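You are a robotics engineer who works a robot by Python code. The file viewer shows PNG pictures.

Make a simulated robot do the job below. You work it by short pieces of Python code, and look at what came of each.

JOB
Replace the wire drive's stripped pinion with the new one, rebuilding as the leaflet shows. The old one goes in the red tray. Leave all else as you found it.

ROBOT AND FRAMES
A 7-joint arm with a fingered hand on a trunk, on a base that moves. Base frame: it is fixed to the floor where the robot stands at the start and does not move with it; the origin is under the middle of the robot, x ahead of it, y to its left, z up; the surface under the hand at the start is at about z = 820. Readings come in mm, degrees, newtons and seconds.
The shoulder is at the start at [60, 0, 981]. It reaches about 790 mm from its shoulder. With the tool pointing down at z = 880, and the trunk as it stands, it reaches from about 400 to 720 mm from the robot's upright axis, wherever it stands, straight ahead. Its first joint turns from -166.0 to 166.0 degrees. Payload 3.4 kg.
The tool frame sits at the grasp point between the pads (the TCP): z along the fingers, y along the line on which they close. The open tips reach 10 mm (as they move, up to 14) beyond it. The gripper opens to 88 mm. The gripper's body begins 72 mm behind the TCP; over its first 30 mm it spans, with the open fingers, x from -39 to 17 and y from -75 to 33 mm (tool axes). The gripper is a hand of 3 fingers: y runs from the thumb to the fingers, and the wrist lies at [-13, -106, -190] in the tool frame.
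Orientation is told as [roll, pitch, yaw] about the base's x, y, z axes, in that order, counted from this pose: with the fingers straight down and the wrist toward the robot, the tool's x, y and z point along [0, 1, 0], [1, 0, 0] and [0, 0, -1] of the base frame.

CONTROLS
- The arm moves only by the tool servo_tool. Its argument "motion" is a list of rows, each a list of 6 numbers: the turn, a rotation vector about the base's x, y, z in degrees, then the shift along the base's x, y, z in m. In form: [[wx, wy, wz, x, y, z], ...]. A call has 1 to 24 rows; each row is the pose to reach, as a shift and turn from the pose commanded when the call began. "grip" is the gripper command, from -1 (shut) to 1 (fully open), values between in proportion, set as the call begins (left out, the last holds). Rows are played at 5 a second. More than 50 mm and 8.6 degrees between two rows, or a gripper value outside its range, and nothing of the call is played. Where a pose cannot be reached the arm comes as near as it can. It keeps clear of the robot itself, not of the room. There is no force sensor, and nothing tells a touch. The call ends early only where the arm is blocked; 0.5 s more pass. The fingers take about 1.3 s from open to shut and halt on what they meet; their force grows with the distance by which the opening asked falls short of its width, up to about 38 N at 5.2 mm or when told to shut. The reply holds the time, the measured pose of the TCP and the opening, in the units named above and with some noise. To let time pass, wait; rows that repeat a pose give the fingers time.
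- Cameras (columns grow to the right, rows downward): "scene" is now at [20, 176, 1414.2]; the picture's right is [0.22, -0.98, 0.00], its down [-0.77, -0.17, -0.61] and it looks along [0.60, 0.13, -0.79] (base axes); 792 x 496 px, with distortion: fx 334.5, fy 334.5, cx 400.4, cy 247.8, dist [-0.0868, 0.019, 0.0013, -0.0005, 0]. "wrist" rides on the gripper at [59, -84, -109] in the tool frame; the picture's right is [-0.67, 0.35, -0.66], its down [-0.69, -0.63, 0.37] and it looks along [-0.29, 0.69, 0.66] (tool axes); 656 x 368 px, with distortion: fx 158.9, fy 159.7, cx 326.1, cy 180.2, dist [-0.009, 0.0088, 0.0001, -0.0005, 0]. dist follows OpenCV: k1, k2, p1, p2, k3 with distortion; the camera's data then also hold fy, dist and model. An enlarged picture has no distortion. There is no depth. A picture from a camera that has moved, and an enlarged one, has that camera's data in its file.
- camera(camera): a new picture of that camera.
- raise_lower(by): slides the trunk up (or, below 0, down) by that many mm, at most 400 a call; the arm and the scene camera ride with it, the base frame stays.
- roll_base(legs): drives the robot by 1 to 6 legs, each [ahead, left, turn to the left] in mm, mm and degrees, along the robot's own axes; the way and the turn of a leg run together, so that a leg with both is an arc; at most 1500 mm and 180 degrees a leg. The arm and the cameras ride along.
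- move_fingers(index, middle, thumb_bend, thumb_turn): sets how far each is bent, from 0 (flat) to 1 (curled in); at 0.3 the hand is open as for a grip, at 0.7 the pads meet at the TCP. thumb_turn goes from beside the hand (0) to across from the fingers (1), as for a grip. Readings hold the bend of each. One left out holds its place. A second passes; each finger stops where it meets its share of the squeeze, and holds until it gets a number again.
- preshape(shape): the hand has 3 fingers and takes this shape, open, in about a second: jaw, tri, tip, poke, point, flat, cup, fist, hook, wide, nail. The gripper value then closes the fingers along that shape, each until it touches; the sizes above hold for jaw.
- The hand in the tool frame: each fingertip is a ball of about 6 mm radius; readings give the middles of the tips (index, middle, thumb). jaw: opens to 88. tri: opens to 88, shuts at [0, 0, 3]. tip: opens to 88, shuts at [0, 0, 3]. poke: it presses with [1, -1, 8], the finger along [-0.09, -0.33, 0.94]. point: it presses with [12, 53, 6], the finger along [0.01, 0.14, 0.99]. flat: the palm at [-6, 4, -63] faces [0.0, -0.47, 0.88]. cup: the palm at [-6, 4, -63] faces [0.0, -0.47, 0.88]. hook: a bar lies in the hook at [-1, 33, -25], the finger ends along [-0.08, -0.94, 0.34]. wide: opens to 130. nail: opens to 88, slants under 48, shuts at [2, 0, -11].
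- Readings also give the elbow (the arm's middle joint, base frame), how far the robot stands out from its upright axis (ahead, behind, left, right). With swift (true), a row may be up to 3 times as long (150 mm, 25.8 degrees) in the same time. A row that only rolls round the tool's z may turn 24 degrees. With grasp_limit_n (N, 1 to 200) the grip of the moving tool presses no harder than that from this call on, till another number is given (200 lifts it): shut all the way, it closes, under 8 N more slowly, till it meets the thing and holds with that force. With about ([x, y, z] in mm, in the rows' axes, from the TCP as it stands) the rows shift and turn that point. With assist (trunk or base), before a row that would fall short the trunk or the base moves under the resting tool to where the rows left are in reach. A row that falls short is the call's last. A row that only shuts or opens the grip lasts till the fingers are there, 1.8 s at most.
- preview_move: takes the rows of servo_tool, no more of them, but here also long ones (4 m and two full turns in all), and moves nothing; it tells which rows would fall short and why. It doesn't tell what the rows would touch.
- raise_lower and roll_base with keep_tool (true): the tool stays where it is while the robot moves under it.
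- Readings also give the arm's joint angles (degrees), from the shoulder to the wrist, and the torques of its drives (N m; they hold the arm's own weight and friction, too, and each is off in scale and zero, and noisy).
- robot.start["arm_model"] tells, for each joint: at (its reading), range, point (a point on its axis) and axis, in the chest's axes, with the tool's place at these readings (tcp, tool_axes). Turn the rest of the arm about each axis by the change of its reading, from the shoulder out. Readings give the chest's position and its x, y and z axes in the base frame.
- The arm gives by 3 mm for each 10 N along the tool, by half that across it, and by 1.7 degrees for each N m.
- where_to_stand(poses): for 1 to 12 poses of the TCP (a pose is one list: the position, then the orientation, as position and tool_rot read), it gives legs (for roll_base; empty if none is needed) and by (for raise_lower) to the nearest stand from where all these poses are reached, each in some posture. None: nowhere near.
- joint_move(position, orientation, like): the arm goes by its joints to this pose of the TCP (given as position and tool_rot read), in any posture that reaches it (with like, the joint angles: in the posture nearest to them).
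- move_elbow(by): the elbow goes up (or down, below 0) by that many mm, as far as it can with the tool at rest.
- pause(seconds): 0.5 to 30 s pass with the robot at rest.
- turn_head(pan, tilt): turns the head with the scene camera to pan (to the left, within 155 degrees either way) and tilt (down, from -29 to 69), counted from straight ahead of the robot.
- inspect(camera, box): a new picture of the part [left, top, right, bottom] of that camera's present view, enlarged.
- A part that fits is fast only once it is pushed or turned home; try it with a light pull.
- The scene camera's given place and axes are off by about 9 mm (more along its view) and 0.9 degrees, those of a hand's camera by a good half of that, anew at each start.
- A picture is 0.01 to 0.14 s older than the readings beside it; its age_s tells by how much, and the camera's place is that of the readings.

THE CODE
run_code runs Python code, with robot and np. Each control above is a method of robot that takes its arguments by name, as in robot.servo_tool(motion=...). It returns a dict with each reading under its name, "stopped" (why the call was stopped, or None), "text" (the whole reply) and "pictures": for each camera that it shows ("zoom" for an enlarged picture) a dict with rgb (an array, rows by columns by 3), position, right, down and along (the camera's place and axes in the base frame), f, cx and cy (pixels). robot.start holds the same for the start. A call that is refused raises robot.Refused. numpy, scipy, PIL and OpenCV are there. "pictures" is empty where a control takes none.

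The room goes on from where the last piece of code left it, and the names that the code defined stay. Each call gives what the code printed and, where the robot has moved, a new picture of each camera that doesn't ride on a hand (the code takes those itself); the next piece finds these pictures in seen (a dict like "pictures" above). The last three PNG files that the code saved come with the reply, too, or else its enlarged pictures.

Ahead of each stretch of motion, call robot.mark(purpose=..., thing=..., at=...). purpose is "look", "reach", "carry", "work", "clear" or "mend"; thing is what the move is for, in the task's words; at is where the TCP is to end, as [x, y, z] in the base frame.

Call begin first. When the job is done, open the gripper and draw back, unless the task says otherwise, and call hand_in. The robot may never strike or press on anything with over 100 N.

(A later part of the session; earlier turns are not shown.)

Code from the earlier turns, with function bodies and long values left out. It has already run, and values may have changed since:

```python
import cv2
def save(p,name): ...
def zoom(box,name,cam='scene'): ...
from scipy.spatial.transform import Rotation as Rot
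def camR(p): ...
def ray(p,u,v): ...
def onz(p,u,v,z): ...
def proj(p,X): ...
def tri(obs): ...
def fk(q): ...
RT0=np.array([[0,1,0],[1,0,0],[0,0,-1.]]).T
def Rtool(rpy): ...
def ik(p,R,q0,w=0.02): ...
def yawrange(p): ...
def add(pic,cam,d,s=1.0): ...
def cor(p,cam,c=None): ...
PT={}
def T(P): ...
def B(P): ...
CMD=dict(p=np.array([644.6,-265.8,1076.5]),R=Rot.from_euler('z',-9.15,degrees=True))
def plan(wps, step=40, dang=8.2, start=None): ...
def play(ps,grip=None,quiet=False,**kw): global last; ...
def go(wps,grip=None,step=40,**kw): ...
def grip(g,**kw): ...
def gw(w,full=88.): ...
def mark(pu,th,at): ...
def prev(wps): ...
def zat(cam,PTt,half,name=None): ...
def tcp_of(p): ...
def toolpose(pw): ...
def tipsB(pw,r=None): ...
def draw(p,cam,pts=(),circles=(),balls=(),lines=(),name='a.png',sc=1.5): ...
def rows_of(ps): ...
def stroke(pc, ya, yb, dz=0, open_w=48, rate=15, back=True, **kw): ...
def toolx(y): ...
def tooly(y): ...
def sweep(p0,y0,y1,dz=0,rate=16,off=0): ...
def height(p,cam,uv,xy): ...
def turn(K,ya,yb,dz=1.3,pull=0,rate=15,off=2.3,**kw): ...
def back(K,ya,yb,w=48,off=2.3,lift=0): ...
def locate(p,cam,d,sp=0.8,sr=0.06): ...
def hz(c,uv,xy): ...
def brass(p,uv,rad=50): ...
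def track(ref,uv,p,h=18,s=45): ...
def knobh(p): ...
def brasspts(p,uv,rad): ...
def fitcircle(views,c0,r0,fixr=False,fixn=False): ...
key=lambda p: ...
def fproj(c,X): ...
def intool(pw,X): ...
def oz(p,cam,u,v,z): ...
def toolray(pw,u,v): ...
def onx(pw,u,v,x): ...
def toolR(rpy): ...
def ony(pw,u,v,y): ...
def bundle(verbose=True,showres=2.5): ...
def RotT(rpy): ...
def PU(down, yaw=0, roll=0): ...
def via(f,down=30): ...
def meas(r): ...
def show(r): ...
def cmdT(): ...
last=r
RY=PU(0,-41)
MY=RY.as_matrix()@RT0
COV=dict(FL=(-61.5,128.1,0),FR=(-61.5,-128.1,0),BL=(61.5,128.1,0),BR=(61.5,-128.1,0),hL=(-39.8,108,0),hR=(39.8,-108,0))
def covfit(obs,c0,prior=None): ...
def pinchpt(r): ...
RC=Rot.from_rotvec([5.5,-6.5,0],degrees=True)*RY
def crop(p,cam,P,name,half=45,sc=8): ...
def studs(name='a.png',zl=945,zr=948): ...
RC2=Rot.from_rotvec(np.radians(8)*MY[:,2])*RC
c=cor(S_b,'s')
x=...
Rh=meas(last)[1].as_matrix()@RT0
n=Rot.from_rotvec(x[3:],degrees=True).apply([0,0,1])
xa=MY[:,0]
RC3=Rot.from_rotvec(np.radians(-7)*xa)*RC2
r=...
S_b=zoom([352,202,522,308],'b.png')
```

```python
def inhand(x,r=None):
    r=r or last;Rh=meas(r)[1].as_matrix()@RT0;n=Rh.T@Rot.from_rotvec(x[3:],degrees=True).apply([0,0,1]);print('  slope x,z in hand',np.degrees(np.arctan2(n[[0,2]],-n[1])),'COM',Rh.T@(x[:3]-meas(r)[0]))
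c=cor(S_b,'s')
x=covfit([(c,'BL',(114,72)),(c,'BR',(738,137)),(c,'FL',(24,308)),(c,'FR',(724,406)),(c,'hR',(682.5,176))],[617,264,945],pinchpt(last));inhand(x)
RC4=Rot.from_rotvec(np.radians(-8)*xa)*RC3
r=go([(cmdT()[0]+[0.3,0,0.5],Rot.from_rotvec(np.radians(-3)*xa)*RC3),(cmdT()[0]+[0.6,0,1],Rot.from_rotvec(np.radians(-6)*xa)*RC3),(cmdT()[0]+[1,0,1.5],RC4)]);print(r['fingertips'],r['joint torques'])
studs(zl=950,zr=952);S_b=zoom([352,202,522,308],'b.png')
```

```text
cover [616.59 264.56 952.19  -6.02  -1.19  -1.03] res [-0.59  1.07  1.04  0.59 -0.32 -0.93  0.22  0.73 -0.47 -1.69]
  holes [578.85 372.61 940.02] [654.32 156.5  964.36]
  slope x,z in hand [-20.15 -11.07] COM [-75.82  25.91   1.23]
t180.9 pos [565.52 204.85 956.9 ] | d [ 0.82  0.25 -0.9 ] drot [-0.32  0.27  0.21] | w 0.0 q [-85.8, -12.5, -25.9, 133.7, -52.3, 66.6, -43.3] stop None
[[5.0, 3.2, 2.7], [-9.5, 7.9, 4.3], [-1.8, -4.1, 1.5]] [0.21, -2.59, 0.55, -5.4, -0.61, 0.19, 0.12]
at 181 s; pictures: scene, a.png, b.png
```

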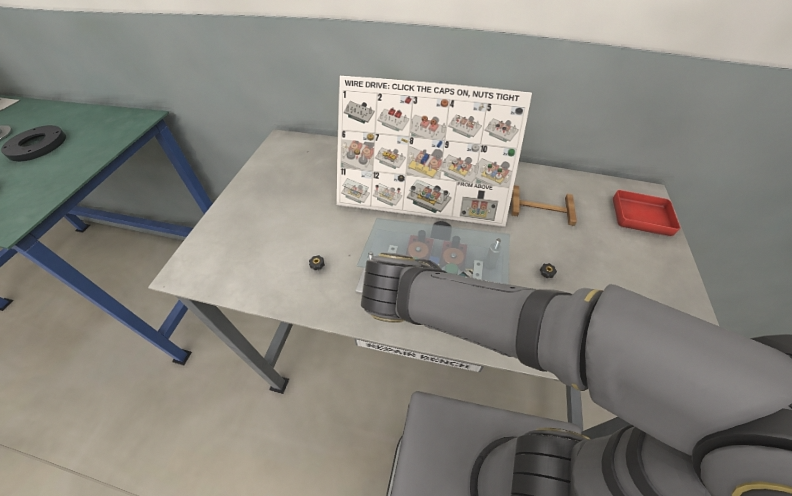

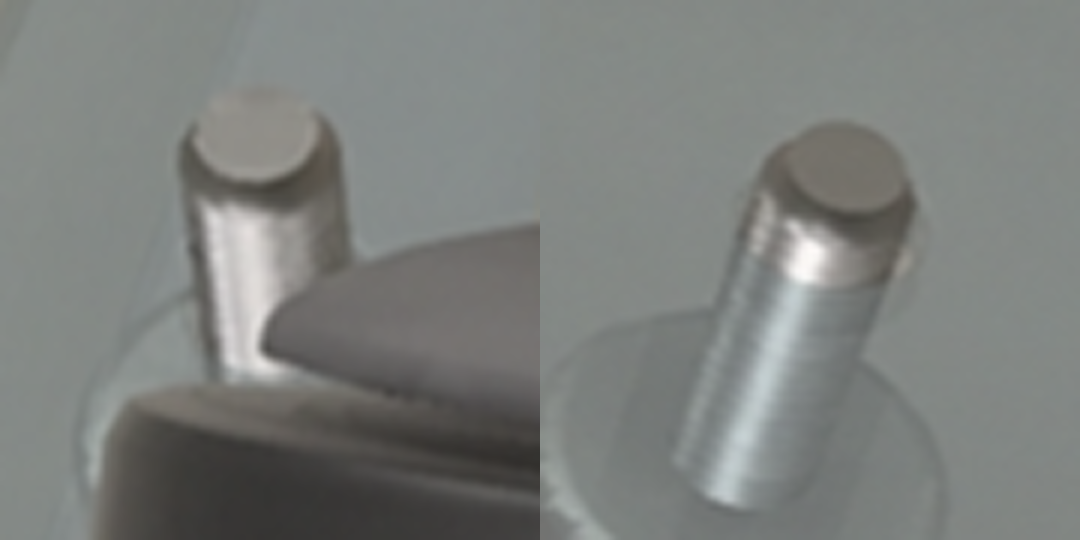

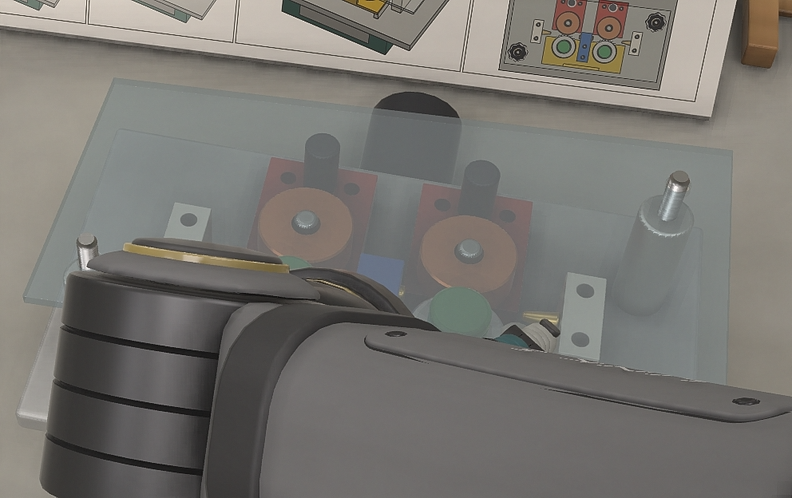

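```python
c=cor(S_b,'s')
x=covfit([(c,'BL',(114,78)),(c,'BR',(733,151)),(c,'FL',(22,299))],[617,264,945],pinchpt(last));inhand(x)
Wb=zoom([215,160,405,300],'a.png','wrist');R_=Rot.from_rotvec(x[3:],degrees=True)
print(fproj(cor(Wb,'w'),B(np.array([x[:3]+R_.apply(COV[n]) for n in('FR','BR','hR','BL')]))))
```

```text
cover [617.25 264.38 950.47  -4.57   3.04  -0.8 ] res [-0.75  0.6   1.05 -0.27 -0.37 -0.59]
  holes [578.79 372.67 943.91] [655.71 156.1  957.04]
  slope x,z in hand [-21.54 -15.38] COM [-74.11  27.69   1.28]
[[159.68 137.97]
 [232.43 261.8 ]
 [264.44 244.56]
 [674.01 229.33]]
at 181 s; pictures: a.png
```

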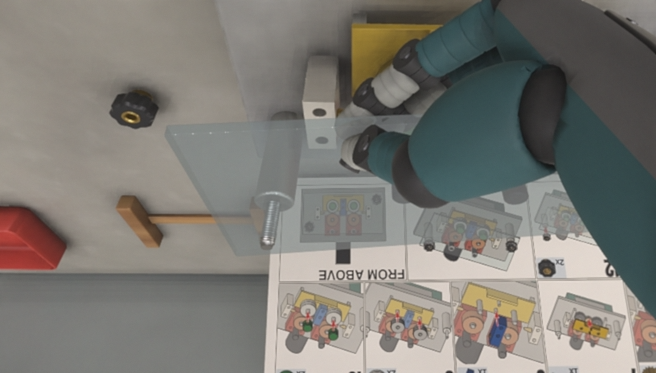

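```python
RC5=Rot.from_rotvec([4.8,-3.6,0],degrees=True)*RC4
r=go([(cmdT()[0]+[0,0,-0.3],Rot.from_rotvec([2.4,-1.8,0],degrees=True)*RC4),(cmdT()[0]+[0,0,-0.6],RC5)]);print(r['fingertips'],r['joint torques'])
studs(zl=952,zr=952);S_b=zoom([350,200,522,308],'b.png')
```

```text
t181.9 pos [566.76 204.75 956.1 ] | d [ 2.06  0.15 -1.1 ] drot [-0.17  0.07  0.43] | w 0.0 q [-88.1, -16.5, -27.4, 137.2, -57.4, 64.7, -36.5] stop None
[[5.0, 3.2, 2.7], [-9.5, 7.9, 4.3], [-1.8, -4.1, 1.5]] [0.42, -2.59, 1.14, -4.94, -0.65, 0.3, 0.16]
at 182 s; pictures: scene, a.png, b.png
```

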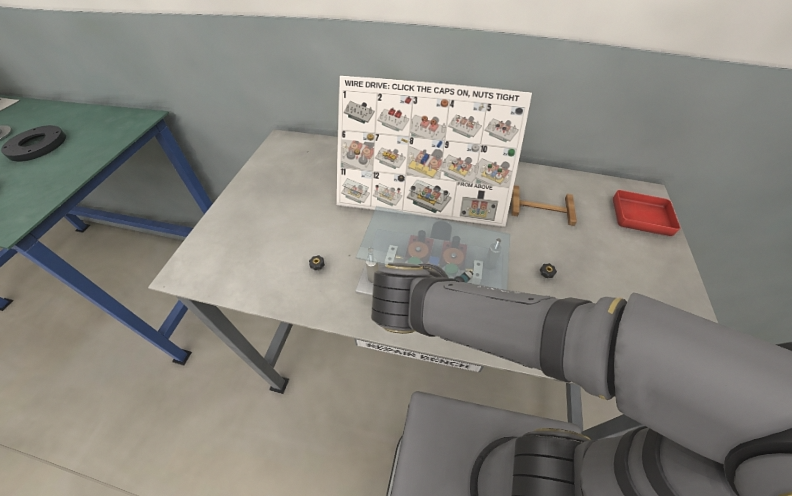

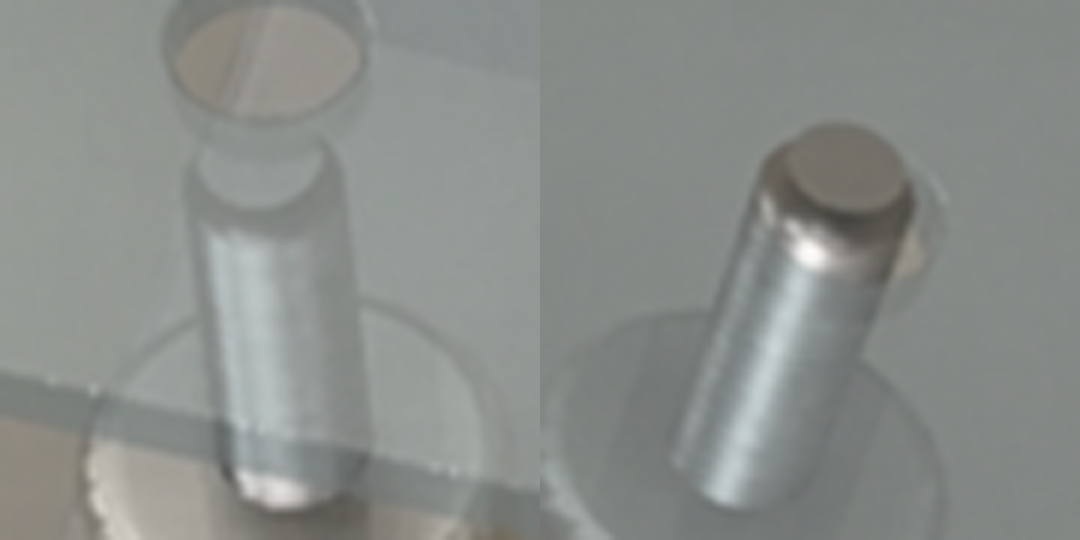

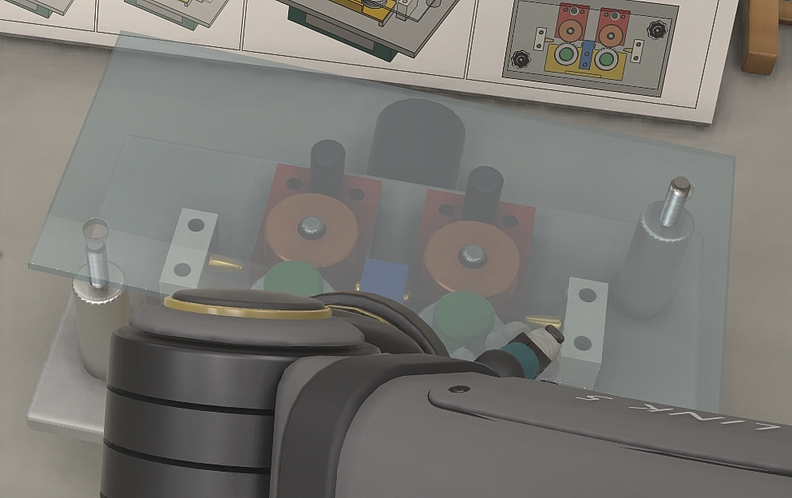

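```python
c=cor(S_b,'s')
x=covfit([(c,'BL',(120,31)),(c,'BR',(736,157)),(c,'FL',(28,265)),(c,'hL',(96,230))],[617,264,955],pinchpt(last));inhand(x)
mark('carry','cover',[455,480,822])
r=go([(cmdT()[0]+[-0.5,0.7,8],RC5,4),(cmdT()[0]+[-0.5,0.7,26],RC5,9)]);print(r['fingertips'],r['joint torques'])
S_b=zoom([345,190,530,306],'b.png')
```

```text
cover [618.63 263.59 961.22   2.67  -1.19  -0.86] res [-0.5   0.18  0.44 -0.05 -0.35 -0.5   0.4   0.28]
  holes [580.42 372.08 965.46] [656.85 155.1  956.99]
  slope x,z in hand [-19.43 -14.07] COM [-74.66  24.58   1.4 ]
t184.0 pos [564.45 203.97 983.1 ] | d [ 0.25 -1.33 -0.1 ] drot [-0.17  0.07  0.33] | w 0.0 q [-87.8, -19.4, -26.1, 134.4, -55.9, 69.0, -40.4] stop None
[[5.1, 5.0, 3.3], [-9.2, 4.5, 2.5], [3.2, -5.0, 1.6]] [0.19, -1.8, 1.17, -5.25, -0.67, 0.16, 0.1]
at 184 s; pictures: scene, b.png
```

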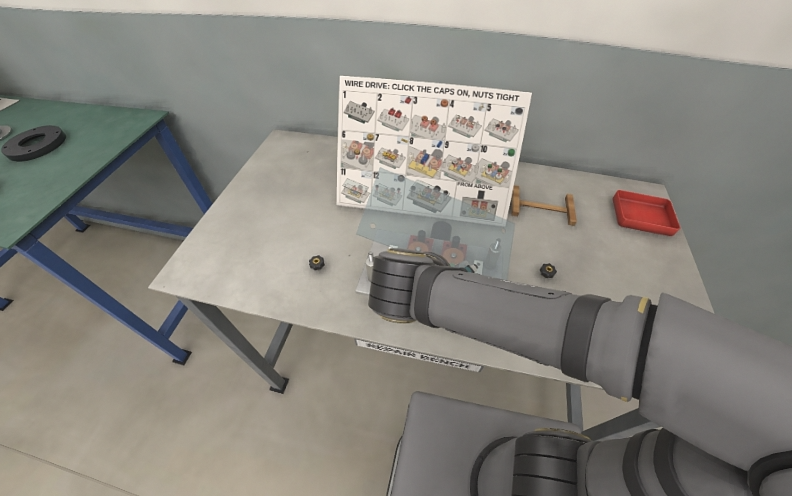

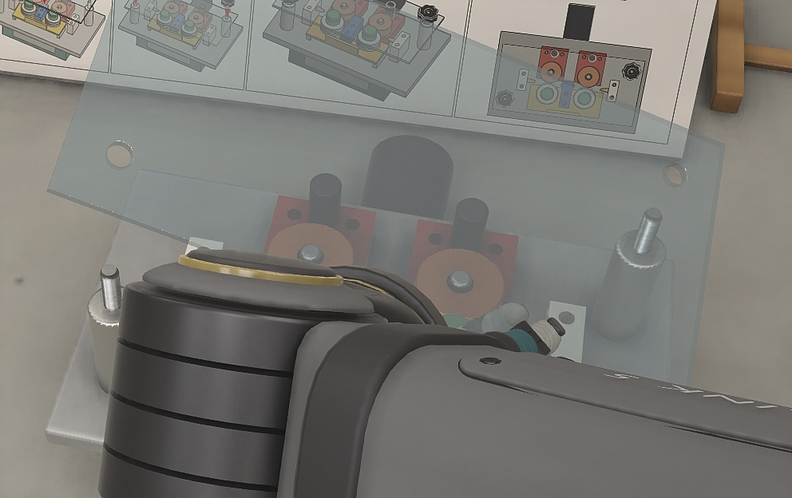

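```python
c=cor(S_b,'s');S_c=zoom([340,155,540,280],'a.png');Wb=zoom([200,120,420,300],'b.png','wrist');Wc=robot.camera(camera='wrist')['pictures']['wrist'];save(Wc,'c.png')
x=covfit([(c,'hR',(675.5,175)),(c,'BR',(725,144)),(c,'FL',(47,191)),(c,'hL',(120,153))],[617,264,1000],pinchpt(last));inhand(x)
R_=Rot.from_rotvec(x[3:],degrees=True);print(np.array([x[:3]+R_.apply(COV[n]) for n in('FR','BR','FL','BL')]))
print(fproj(cor(Wb,'w'),B(np.array([x[:3]+R_.apply(COV[n]) for n in('FR','BR','hR','BL')]))))
```

```text
cover [ 601.54  254.28 1027.62   26.94  -20.73    0.77] res [-0.06 -0.53  0.01  0.35 -0.83 -0.69  0.9   0.87]
  holes [ 553.99  353.46 1061.52] [649.09 155.09 993.72]
  slope x,z in hand [ 12.26 -10.58] COM [-73.83 -15.47 -14.11]
[[ 556.15  144.24  950.02]
 [ 671.33  135.63  992.33]
 [ 531.75  372.92 1062.92]
 [ 646.93  364.32 1105.23]]
[[228.03 130.54]
 [249.72 293.82]
 [273.57 282.62]
 [739.32 512.74]]
at 184 s; pictures: a.png, b.png, c.png
```

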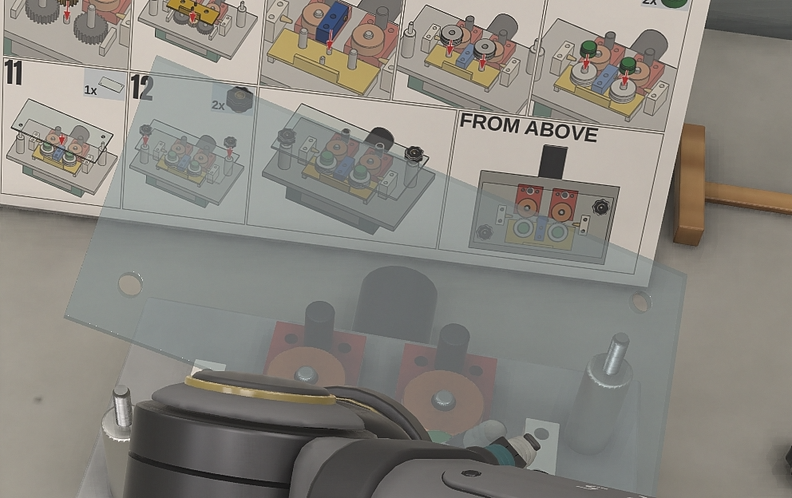

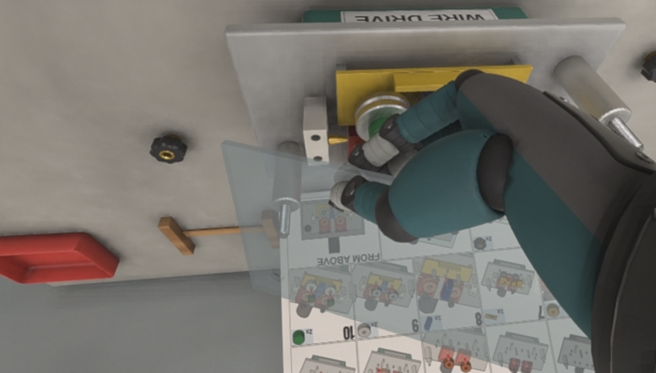

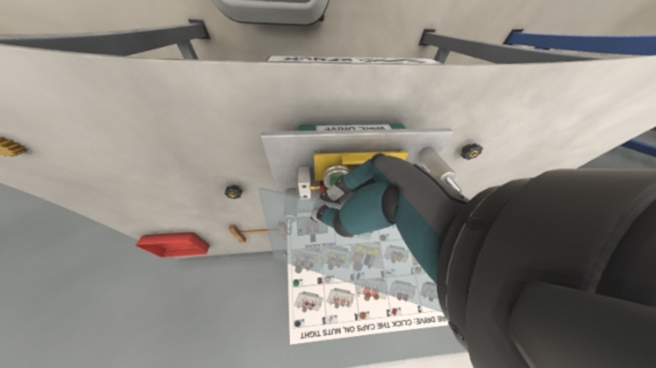

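```python
print(fproj(cor(S_c,'s'),B(np.array([x[:3]+R_.apply(COV[n]) for n in('BL','BR','FL','hL','hR')]))).ravel())
lev=-np.r_[x[3:5],0]
def RL(f): return Rot.from_rotvec(lev*f,degrees=True)*RC5
wp=[([555,215,1000],RL(.12),14),([520,300,1010],RL(.4),25),([475,440,1005],RL(.65),25),([462,478,990],RL(.72),18),([458,486,965],RL(.75),14)]
prev([w[:2] for w in wp]+[([458,486,822],RL(1)),([430,500,822],RL(1))])
```

```text
[161.51  29.17 687.11 274.48  63.15 316.72 131.84 283.23 641.54 302.16]
every row is in reach
fingertips at the last pose, as now bent (base frame): [[502.0, 418.0, 817.0], [512.0, 428.0, 815.0], [505.0, 421.0, 827.0]]
at 184 s; pictures: scene
```

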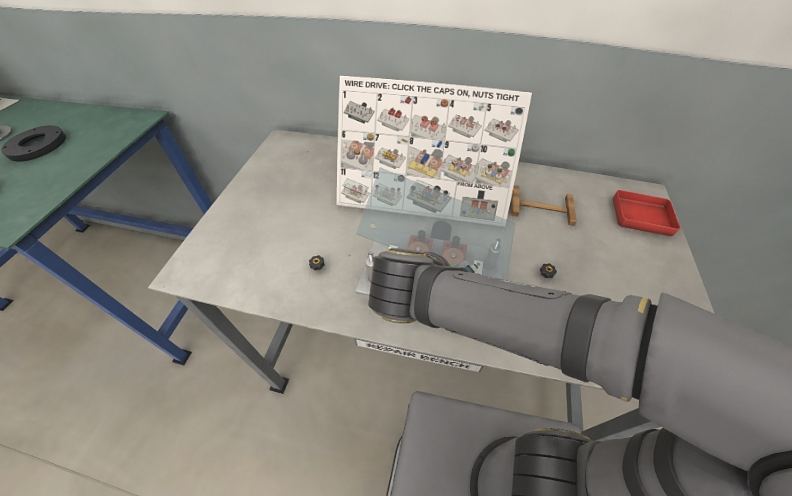

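```python
c=cor(S_c,'s');w=cor(Wb,'w')
x=covfit([(c,'BL',(156,57)),(c,'BR',(687,274.5)),(c,'FL',(64,317)),(c,'hL',(131,284)),(c,'hR',(641,301)),(w,(-61.5,-128.1,-4),(223,141)),(w,(61.5,-128.1,0),(250,287))],[617,264,1000],pinchpt(last));inhand(x)
R_=Rot.from_rotvec(x[3:],degrees=True);print(np.array([x[:3]+R_.apply(COV[n]) for n in('FR','BR','FL','BL')]))
x2=covfit([(c,'BL',(156,57)),(c,'BR',(687,274.5)),(c,'FL',(64,317)),(c,'hL',(131,284)),(c,'hR',(641,301))],[617,264,1000]);inhand(x2)
```

```text
cover [ 610.75  256.17 1017.22   21.14  -14.27    0.43] res [-2.03 -0.58 -0.2  -0.1   0.62 -1.55 -0.2   0.52  0.86 -0.33 -2.59 -1.91  0.82  0.46]
  holes [ 566.5   358.45 1046.01] [654.99 153.89 988.42]
  slope x,z in hand [  3.48 -10.27] COM [-77.3   -4.68  -5.86]
[[ 557.84  138.98  956.72]
 [ 677.09  134.31  986.53]
 [ 544.41  378.03 1047.91]
 [ 663.65  373.36 1077.71]]
cover [ 613.23  256.83 1014.05   20.83  -15.59   -0.16] res [-0.11 -0.17 -0.05  0.03  0.56 -0.98 -0.54  1.19  0.13 -0.05]
  holes [ 569.91  359.86 1041.57] [656.55 153.81 986.53]
  slope x,z in hand [  4.22 -11.51] COM [-78.21  -1.38  -3.64]
at 184 s; pictures: none, as the robot has not moved
```

```python
lev=-np.array([21,-15,0.])
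wp=[([558,210,995],RL(.08),8),([520,300,1005],RL(.4),25),([475,440,1002],RL(.75),25),([462,478,990],RL(.85),18),([458,486,960],RL(.9),16),([458,486,900],RL(.9),20),([458,486,880],RL(.9),10)]
r=go(wp);print(r['fingertips'],r['joint torques'])
S_c=zoom([200,230,420,368],'a.png');Wb=zoom([200,110,420,300],'b.png','wrist');Wc=robot.camera(camera='wrist')['pictures']['wrist'];save(Wc,'c.png')
```

```text
t189.0 pos [458.24 486.32 879.1 ] | d [ 0.24  0.32 -0.9 ] drot [ 0.15  0.08 -0.05] | w 0.0 q [-89.9, 58.2, -13.0, 51.5, -21.4, 97.0, -52.8] stop None
[[4.3, 2.8, 3.1], [-7.7, 6.5, 2.6], [-0.8, -5.7, 1.7]] [0.2, -14.21, -1.42, -4.68, -0.54, 0.31, 0.12]
at 189 s; pictures: scene, a.png, b.png, c.png
```

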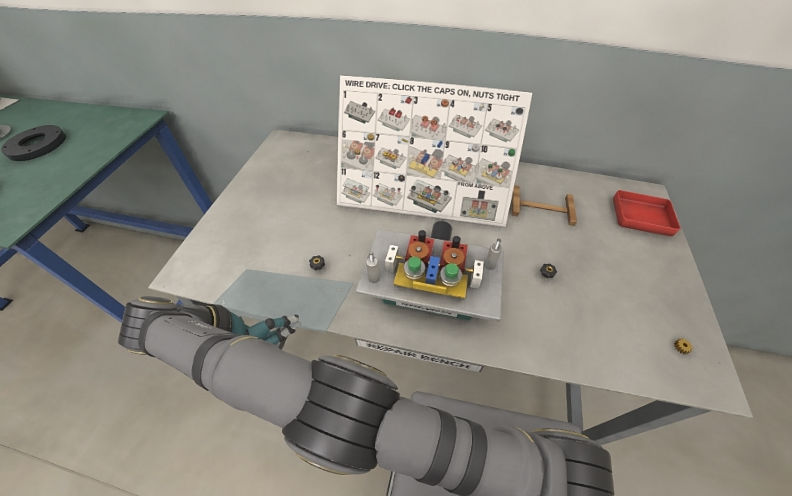

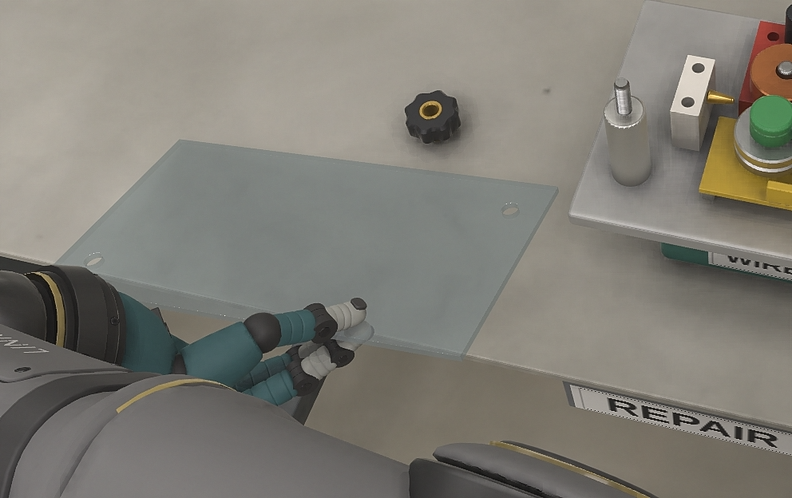

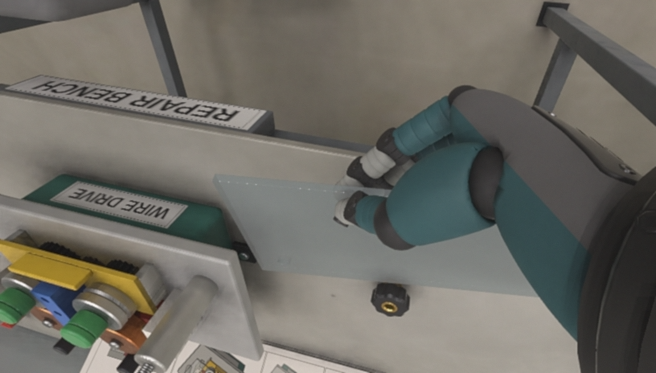

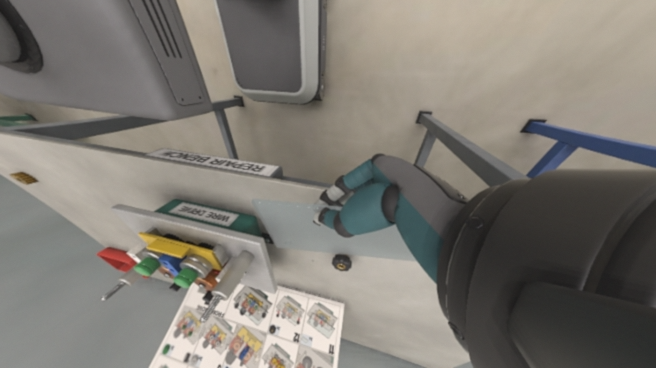

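```python
c=cor(S_c,'s');w=cor(Wb,'w')
x=covfit([(c,'BL',(180,140)),(c,'BR',(559,186)),(c,'FR',(466,354)),(c,'hL',(94,260)),(c,'hR',(510,209)),(w,(-61.5,-128.1,-4),(216,175)),(w,(61.5,-128.1,0),(261,270))],[510,545,860],pinchpt(last));inhand(x)
R_=Rot.from_rotvec(x[3:],degrees=True);print(np.array([x[:3]+R_.apply(np.array(COV[n])-[0,0,4]) for n in('FR','BR','FL','BL')]))
```

```text
cover [511.12 543.07 858.6   -8.51  14.63  -1.86] res [-0.96 -0.11  0.36  0.74 -1.43  1.2   0.69 -0.45  1.31 -0.52 -1.34  1.46  1.88  0.85]
  holes [474.06 651.85 852.26] [548.18 434.28 864.93]
  slope x,z in hand [-15.31  -6.73] COM [-77.89  19.21   1.25]
[[448.93 419.   889.38]
 [567.89 412.74 858.73]
 [452.32 672.26 850.81]
 [571.28 666.   820.16]]
at 189 s; pictures: none, as the robot has not moved
```

```python
R0_=cmdT()[1]
def RM(f): return Rot.from_rotvec(np.array([4.5,-7.5,0])*f,degrees=True)*R0_
r=go([([457.5,486.5,840],RM(.7),10),([457.5,487,826],RM(.95),5),([457.5,487,822],RM(1),2)]);print(r['fingertips'],r['joint torques'])
S_c=zoom([200,245,400,370],'a.png');Wb=zoom([200,110,420,300],'b.png','wrist')
```

```text
t191.4 pos [458.9  486.63 821.8 ] | d [ 1.4  -0.37 -0.2 ] drot [0.06 0.15 0.25] | w 0.0 q [-93.3, 61.3, -14.5, 58.8, -24.3, 85.8, -41.7] stop None
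[[4.3, 2.8, 3.1], [-7.9, 5.0, 2.4], [0.3, -5.5, 2.4]] [-0.04, -12.12, -1.09, -3.43, 0.03, 0.04, 0.16]
at 191 s; pictures: scene, a.png, b.png
```

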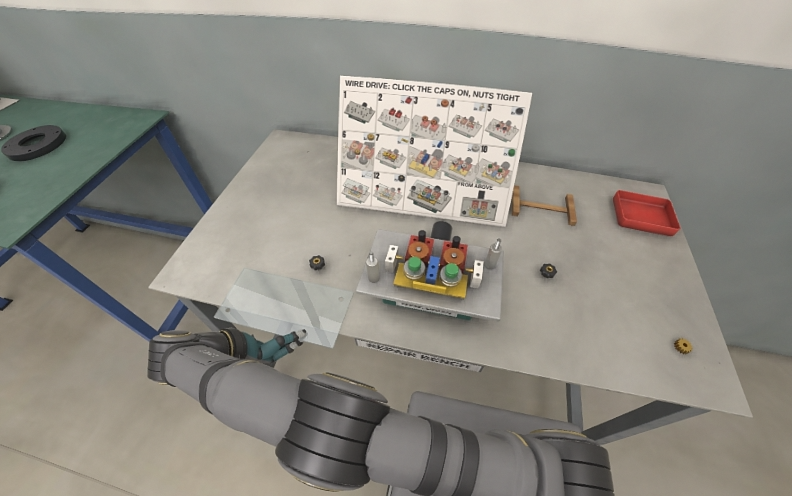

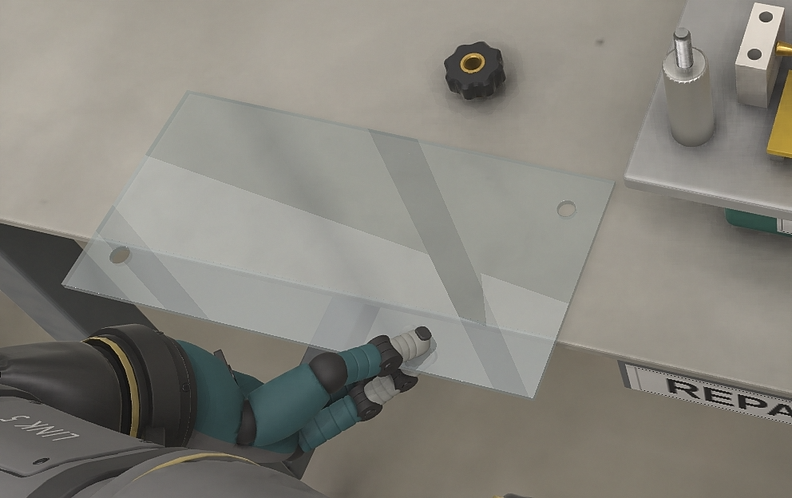

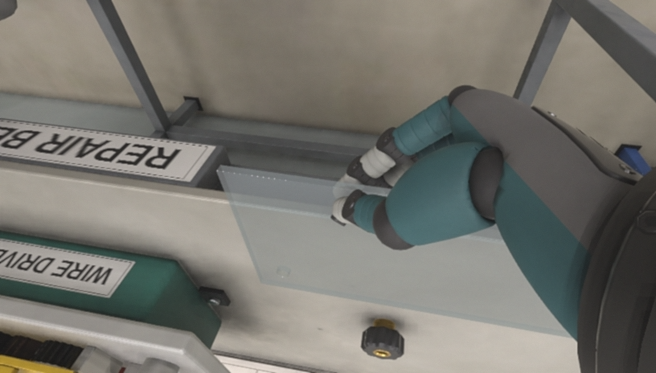

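```python
c=cor(S_c,'s')
x=covfit([(c,'BL',(189,92)),(c,'BR',(615,183)),(c,'FR',(533,396)),(c,'FL',(61,284)),(c,'hL',(120.5,254.5)),(c,'hR',(567,208))],[510,545,823]);inhand(x)
COVPARK=x.copy();RPARK=cmdT()[1];print(np.degrees((RPARK*RY.inv()).as_rotvec()))
D2=zoom([385,225,495,305],'a.png')
mark('clear','cover',[420,480,830])
r=play([(CMD['p'],CMD['R'])]*2+plan([([440,487,822],RPARK,9),([422,483,824],RPARK,18)]),grip=gw(22));print(r['fingertips'])
S_c=zoom([200,245,400,370],'b.png')
```

```text
cover [510.27 546.1  825.07  -0.46   1.01  -0.96] res [-0.43  0.59  0.62 -0.89  0.04  0.29  0.45 -0.7  -0.2   0.03 -0.52  0.71]
  holes [472.28 654.76 824.89] [548.25 437.45 825.25]
  slope x,z in hand [-8.44 -8.88] COM [-78.2    7.46  -3.89]
[11.6   1.68 -3.13]
t194.1 pos [421.5  480.47 820.8 ] | d [-0.5  -2.53 -3.2 ] drot [0.06 0.19 0.26] | w 22.3 q [-98.5, 59.5, -16.2, 62.4, -21.5, 86.1, -39.0] stop None
[[4.3, 17.1, 3.2], [-8.3, 17.4, 3.3], [0.1, -18.1, 1.8]]
at 194 s; pictures: scene, a.png, b.png
```

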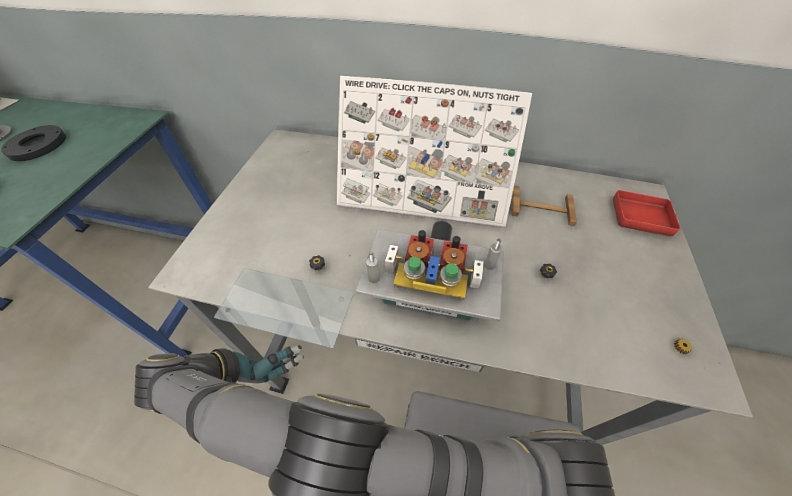

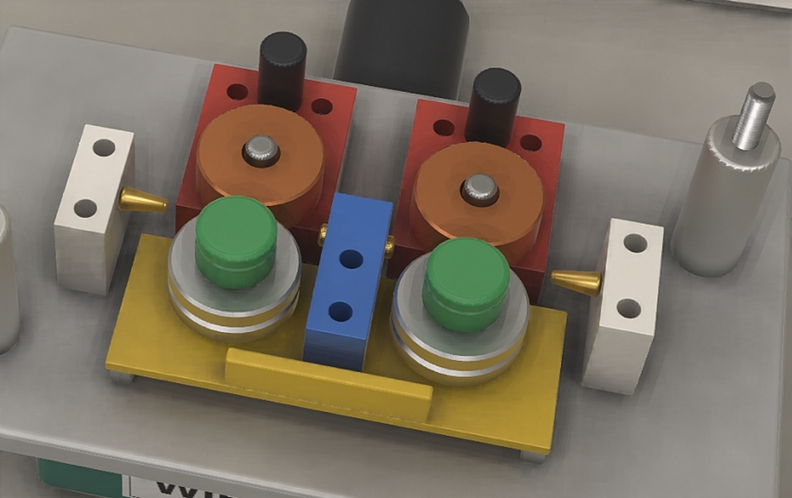

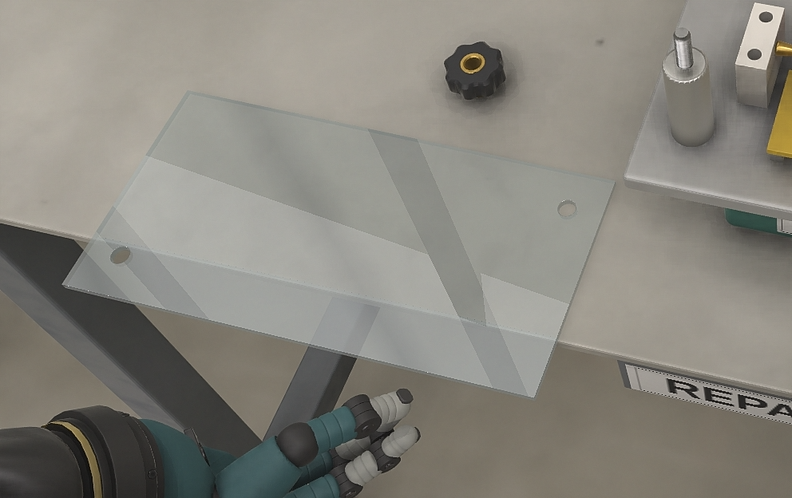

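```python
c=cor(D2,'s');SL=np.array([596.3,298.25]);SR=np.array([596.25,230.75])
print('cap tops',hz(c,(236.5,227),SL),hz(c,(467.5,269.5),SR))
print('roller tops',hz(c,(234,260),SL),hz(c,(461,305),SR))
for n,uv,z in [('bFL',(304,331),918.2),('bFR',(367,338),918.2),('bBL',(336,194),918.2),('bBR',(393,201),918.2),('bh1',(339.5,311),918.2),('bh2',(351,259),918.2),('yFL',(106,366),898.9),('yFR',(552,448),898.9),('yBL',(142,235),898.9),('yBR',(567,311),898.9),('tabBL',(229,349),915.1),('tabBR',(432,385),915.1),('tabFL',(227,360),915.1)]:print(n,oz(D2,'s',*uv,z))
print('studR',hz(c,(761,92),[657.1,156.4]),'orange top',hz(c,(479,190),[638.1,230.75]))
circ=[]
for S in(SL,SR):circ+=[([*S,930.3],10.3),([*S,915],10.3),([*S,915],18),([*S,902],18)]
draw(D2,'s',circles=circ,name='a.png',sc=1.6)
```

```text
cap tops [596.3  298.25 931.83] [596.25 230.76 931.44]
roller tops [596.26 298.49 915.05] [596.24 230.52 913.23]
bFL [574.05 273.61 918.2 ]
bFR [575.64 255.54 918.2 ]
bBL [624.67 272.75 918.2 ]
bBR [625.8  255.52 918.2 ]
bh1 [583.08 264.77 918.2 ]
bh2 [601.96 264.46 918.2 ]
yFL [561.76 329.71 898.9 ]
yFR [562.82 198.32 898.9 ]
yBL [610.46 329.87 898.9 ]
yBR [610.89 198.71 898.9 ]
tabBL [565.3 293.8 915.1]
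tabBR [566.03 235.1  915.1 ]
tabFL [561.52 293.63 915.1 ]
studR [657.16 156.66 958.81] orange top [638.1  230.61 914.95]
at 194 s; pictures: a.png
```

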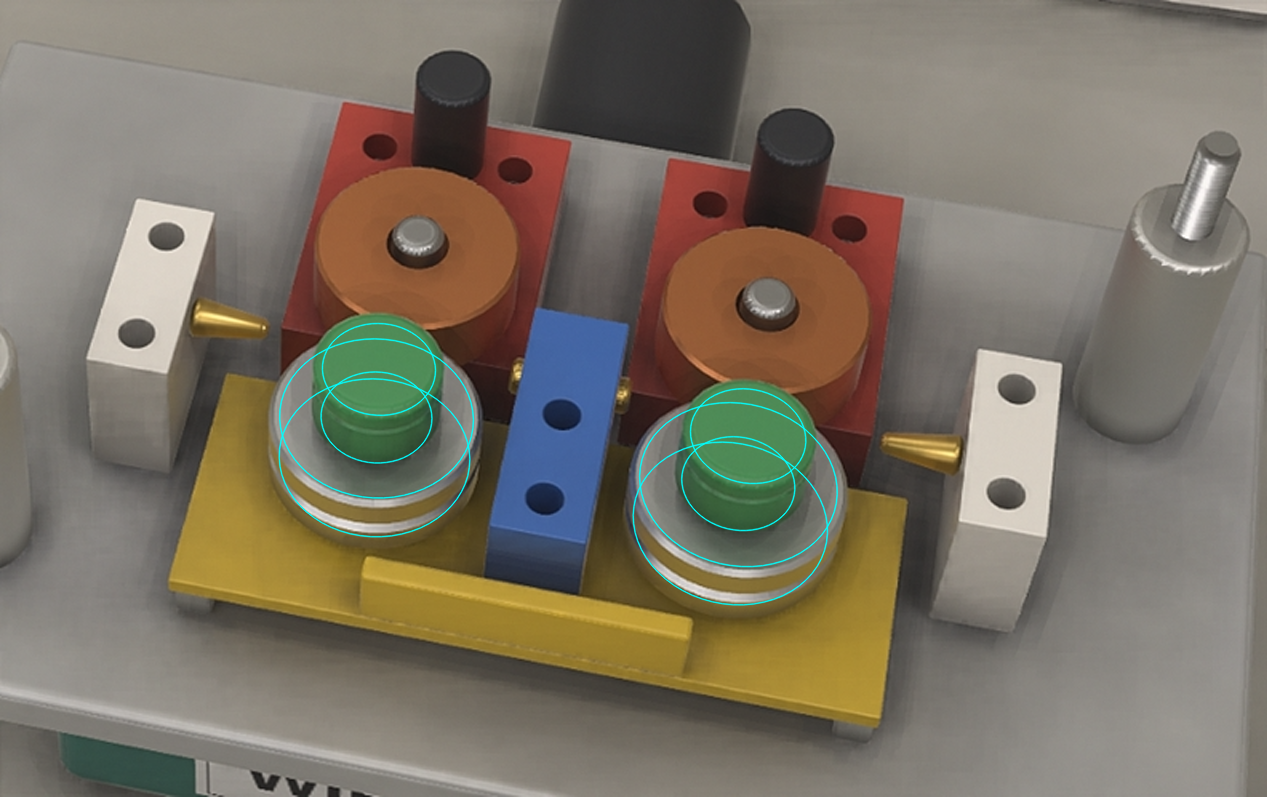

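```python
def smooth(wps,step=40,dang=8.2):
    return plan(wps,step,dang)
Rv=lambda y:Rot.from_euler('z',y,degrees=True)
def slerp(Ra,Rb,f): return Rot.from_rotvec((Rb*Ra.inv()).as_rotvec()*f)*Ra
Rmid=Rv(125)
wp=[([425,470,900],slerp(RPARK,Rmid,.2)),([470,430,1000],slerp(RPARK,Rmid,.6)),([540,370,1020],Rv(110)),([585,310,990],Rv(65)),([596,298.5,955],Rv(46))]
print(np.degrees((Rmid*RPARK.inv()).magnitude()),len(plan(wp)))
prev(wp+[([596,298.5,928],46),([596,298.5,975],46),([645,45,940],46),([645,45,831],46),([596,231,928],46),([645,-15,831],46),([770,40,831],46),([596,231,915],-46),([770,-40,831],-46)])
```

```text
81.02115797726603 20
every row is in reach
fingertips at the last pose, as now bent (base frame): [[768.0, -174.0, 828.0], [756.0, -182.0, 828.0], [744.0, -148.0, 829.0]]
at 194 s; pictures: scene
```

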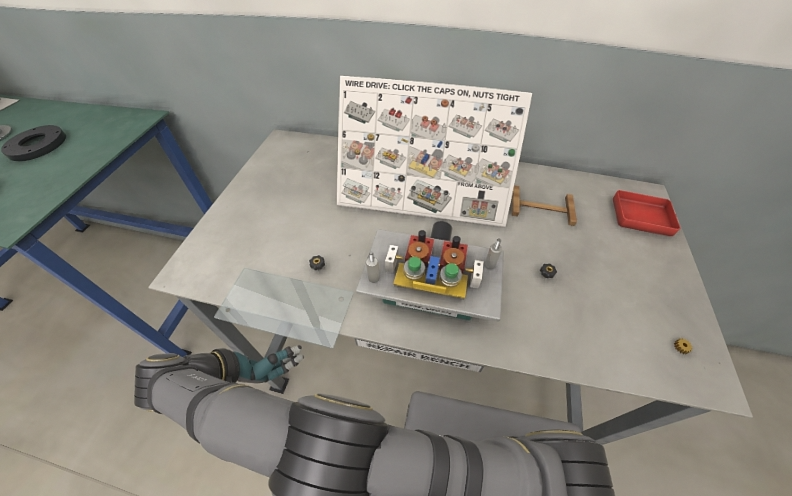

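```python
mark('reach','left cap',[596.3,298.3,928])
r=go(wp[:-1]+[([596,298.5,962],48,14),([596,298.5,955],46)],grip=gw(38));print(r['fingertips'])
Wa=zat('wrist',[596,298,925],62,'a.png');Sb=zat('scene',[596,290,925],66,'b.png')
print(fproj(cor(Wa,'w'),[PT[n] for n in('bl1','bl2','wl1','wl2','opinL')]).ravel())
```

```text
t198.9 pos [597.86 299.14 955.3 ] | d [1.86 0.64 0.3 ] drot [ 0.29 -0.28  0.2 ] | w 37.1 q [-46.7, -12.4, -14.7, 126.4, 11.8, 29.9, -23.2] stop None
[[4.5, 24.1, 3.1], [-8.2, 25.5, 2.9], [0.0, -25.1, 2.3]]
[280.64 375.67 359.66 352.46 302.76 -12.22 380.18  -7.   448.73 172.13]
at 199 s; pictures: scene, a.png, b.png
```

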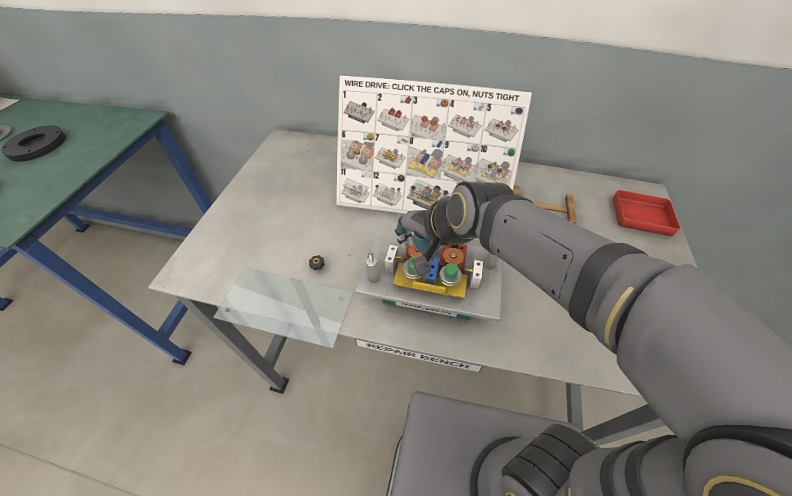

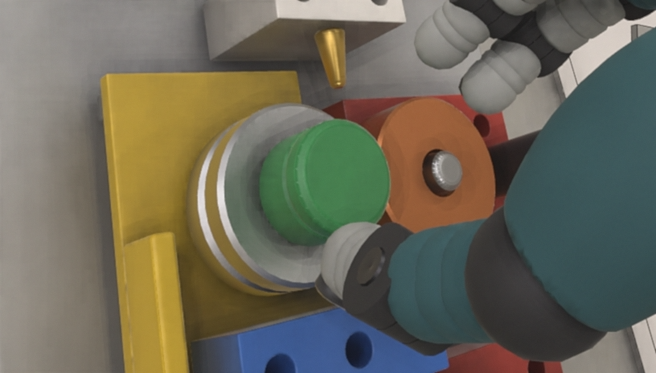

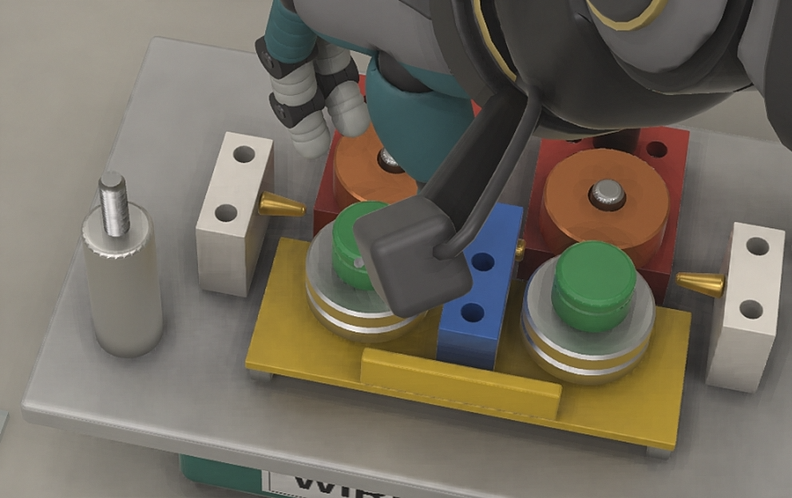

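```python
r=go([([594.2,299,933],46,11),([594.2,299,927],46,3)])
r=grip(-1)
Wa=zat('wrist',[596,298,925],55,'a.png')
mark('work','left cap',[595,299,945])
p=cmdT()[0];r=go([(p+[0,0,14],46,2.4)]);print(r['fingertips'],r['joint torques'])
Wb=zat('wrist',[596,298,932],55,'b.png');Sb=zat('scene',[596,290,925],66,'c.png')
```

```text
t200.4 pos [595.03 297.87 926.6 ] | d [ 0.83 -1.13 -0.4 ] drot [ 0.15 -0.28  0.2 ] | w 37.1 q [-47.9, -10.3, -16.2, 130.1, 15.3, 24.4, -27.2] stop None
t202.4 pos [595.23 297.9  926.3 ] | d [ 1.03 -1.1  -0.7 ] drot [ 0.22 -0.35  0.1 ] | w 13.7 q [-47.9, -10.3, -16.1, 130.2, 15.2, 24.3, -27.0] stop None
 tips [[8.2, 12.9, 3.9], [-8.9, 13.7, 3.5], [0.5, -13.0, 1.7]] bend [0.64, 0.62, 0.62, 1.0]
t204.3 pos [593.67 299.37 940.6 ] | d [-0.53  0.37 -0.4 ] drot [ 0.07 -0.21  0.3 ] | w 0.0 q [-47.0, -11.7, -15.0, 128.7, 13.2, 27.1, -24.7] stop None
[[4.7, 5.4, 3.5], [-8.8, 2.9, 3.2], [0.6, -5.3, 2.5]] [0.04, -3.89, 0.19, -5.28, 0.11, -0.42, 0.1]
at 205 s; pictures: scene, a.png, b.png, c.png
```

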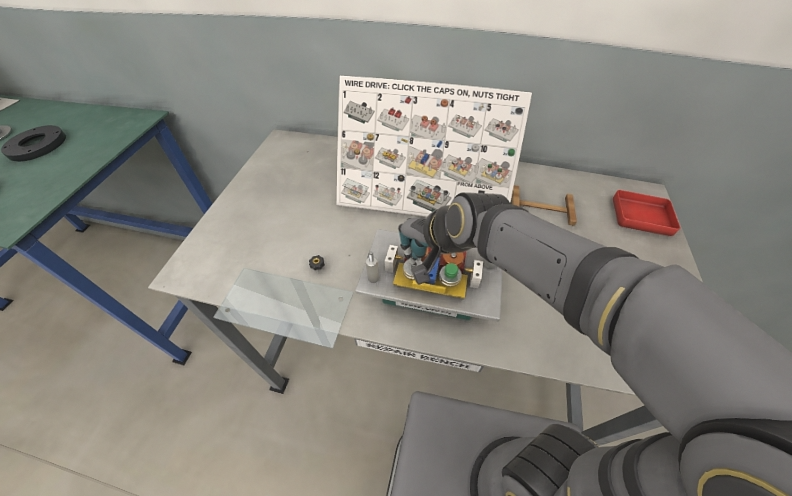

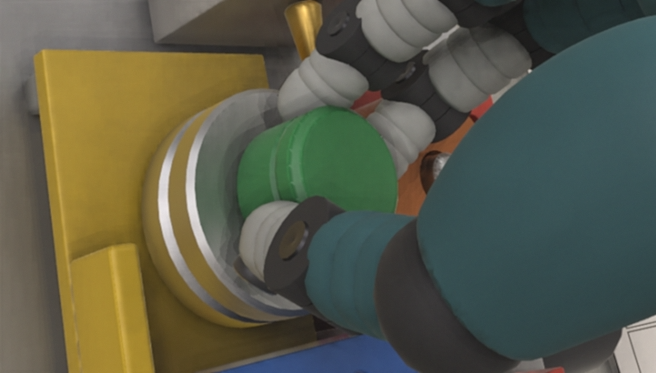

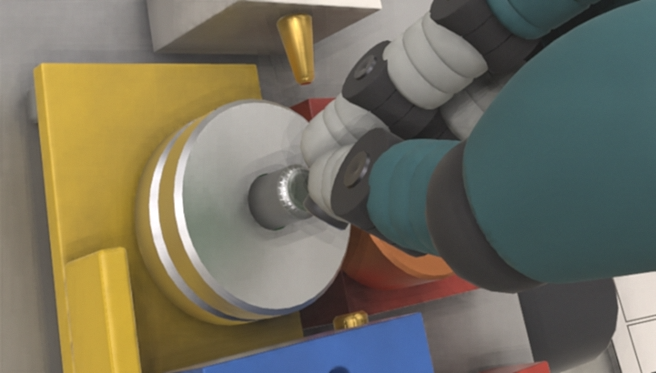

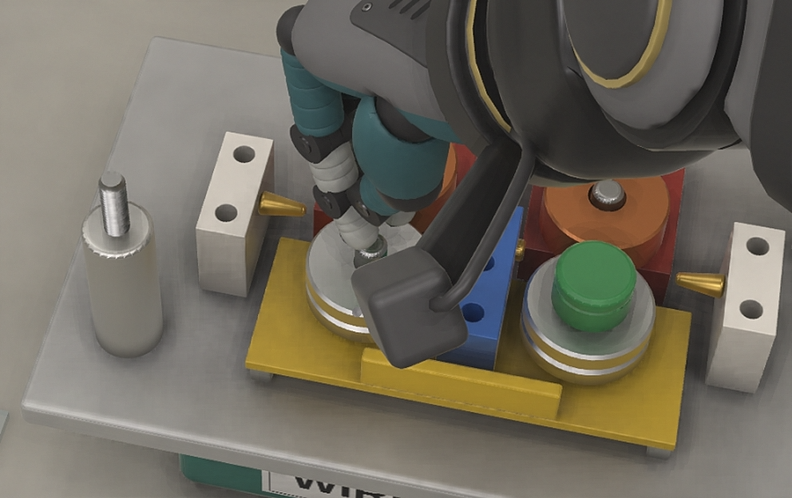

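```python
Wa=robot.camera(camera='wrist')['pictures']['wrist'];save(Wa,'a.png')
S=robot.camera(camera='scene')['pictures']['scene']
def green(p):
    hsv=cv2.cvtColor(p['rgb'],cv2.COLOR_RGB2HSV);m=((hsv[...,0]>55)&(hsv[...,0]<76)&(hsv[...,1]>90)&(hsv[...,2]>30)).astype(np.uint8)
    n,l,st,ce=cv2.connectedComponentsWithStats(m);return [(ce[i].round(),st[i,4]) for i in range(1,n) if st[i,4]>2]
print(green(S),green(Wa))
Sb=zat('scene',[600,290,960],66,'b.png');Wb=zoom([300,140,420,240],'c.png','wrist');print(green(Sb),green(Wb))
```

```text
[(array([511., 151.]), np.int32(5)), (array([451., 270.]), np.int32(114))] [(array([326., 289.]), np.int32(609))]
[(array([581., 365.]), np.int32(5453)), (array([614., 384.]), np.int32(3))] []
at 209 s; pictures: a.png, b.png, c.png
```

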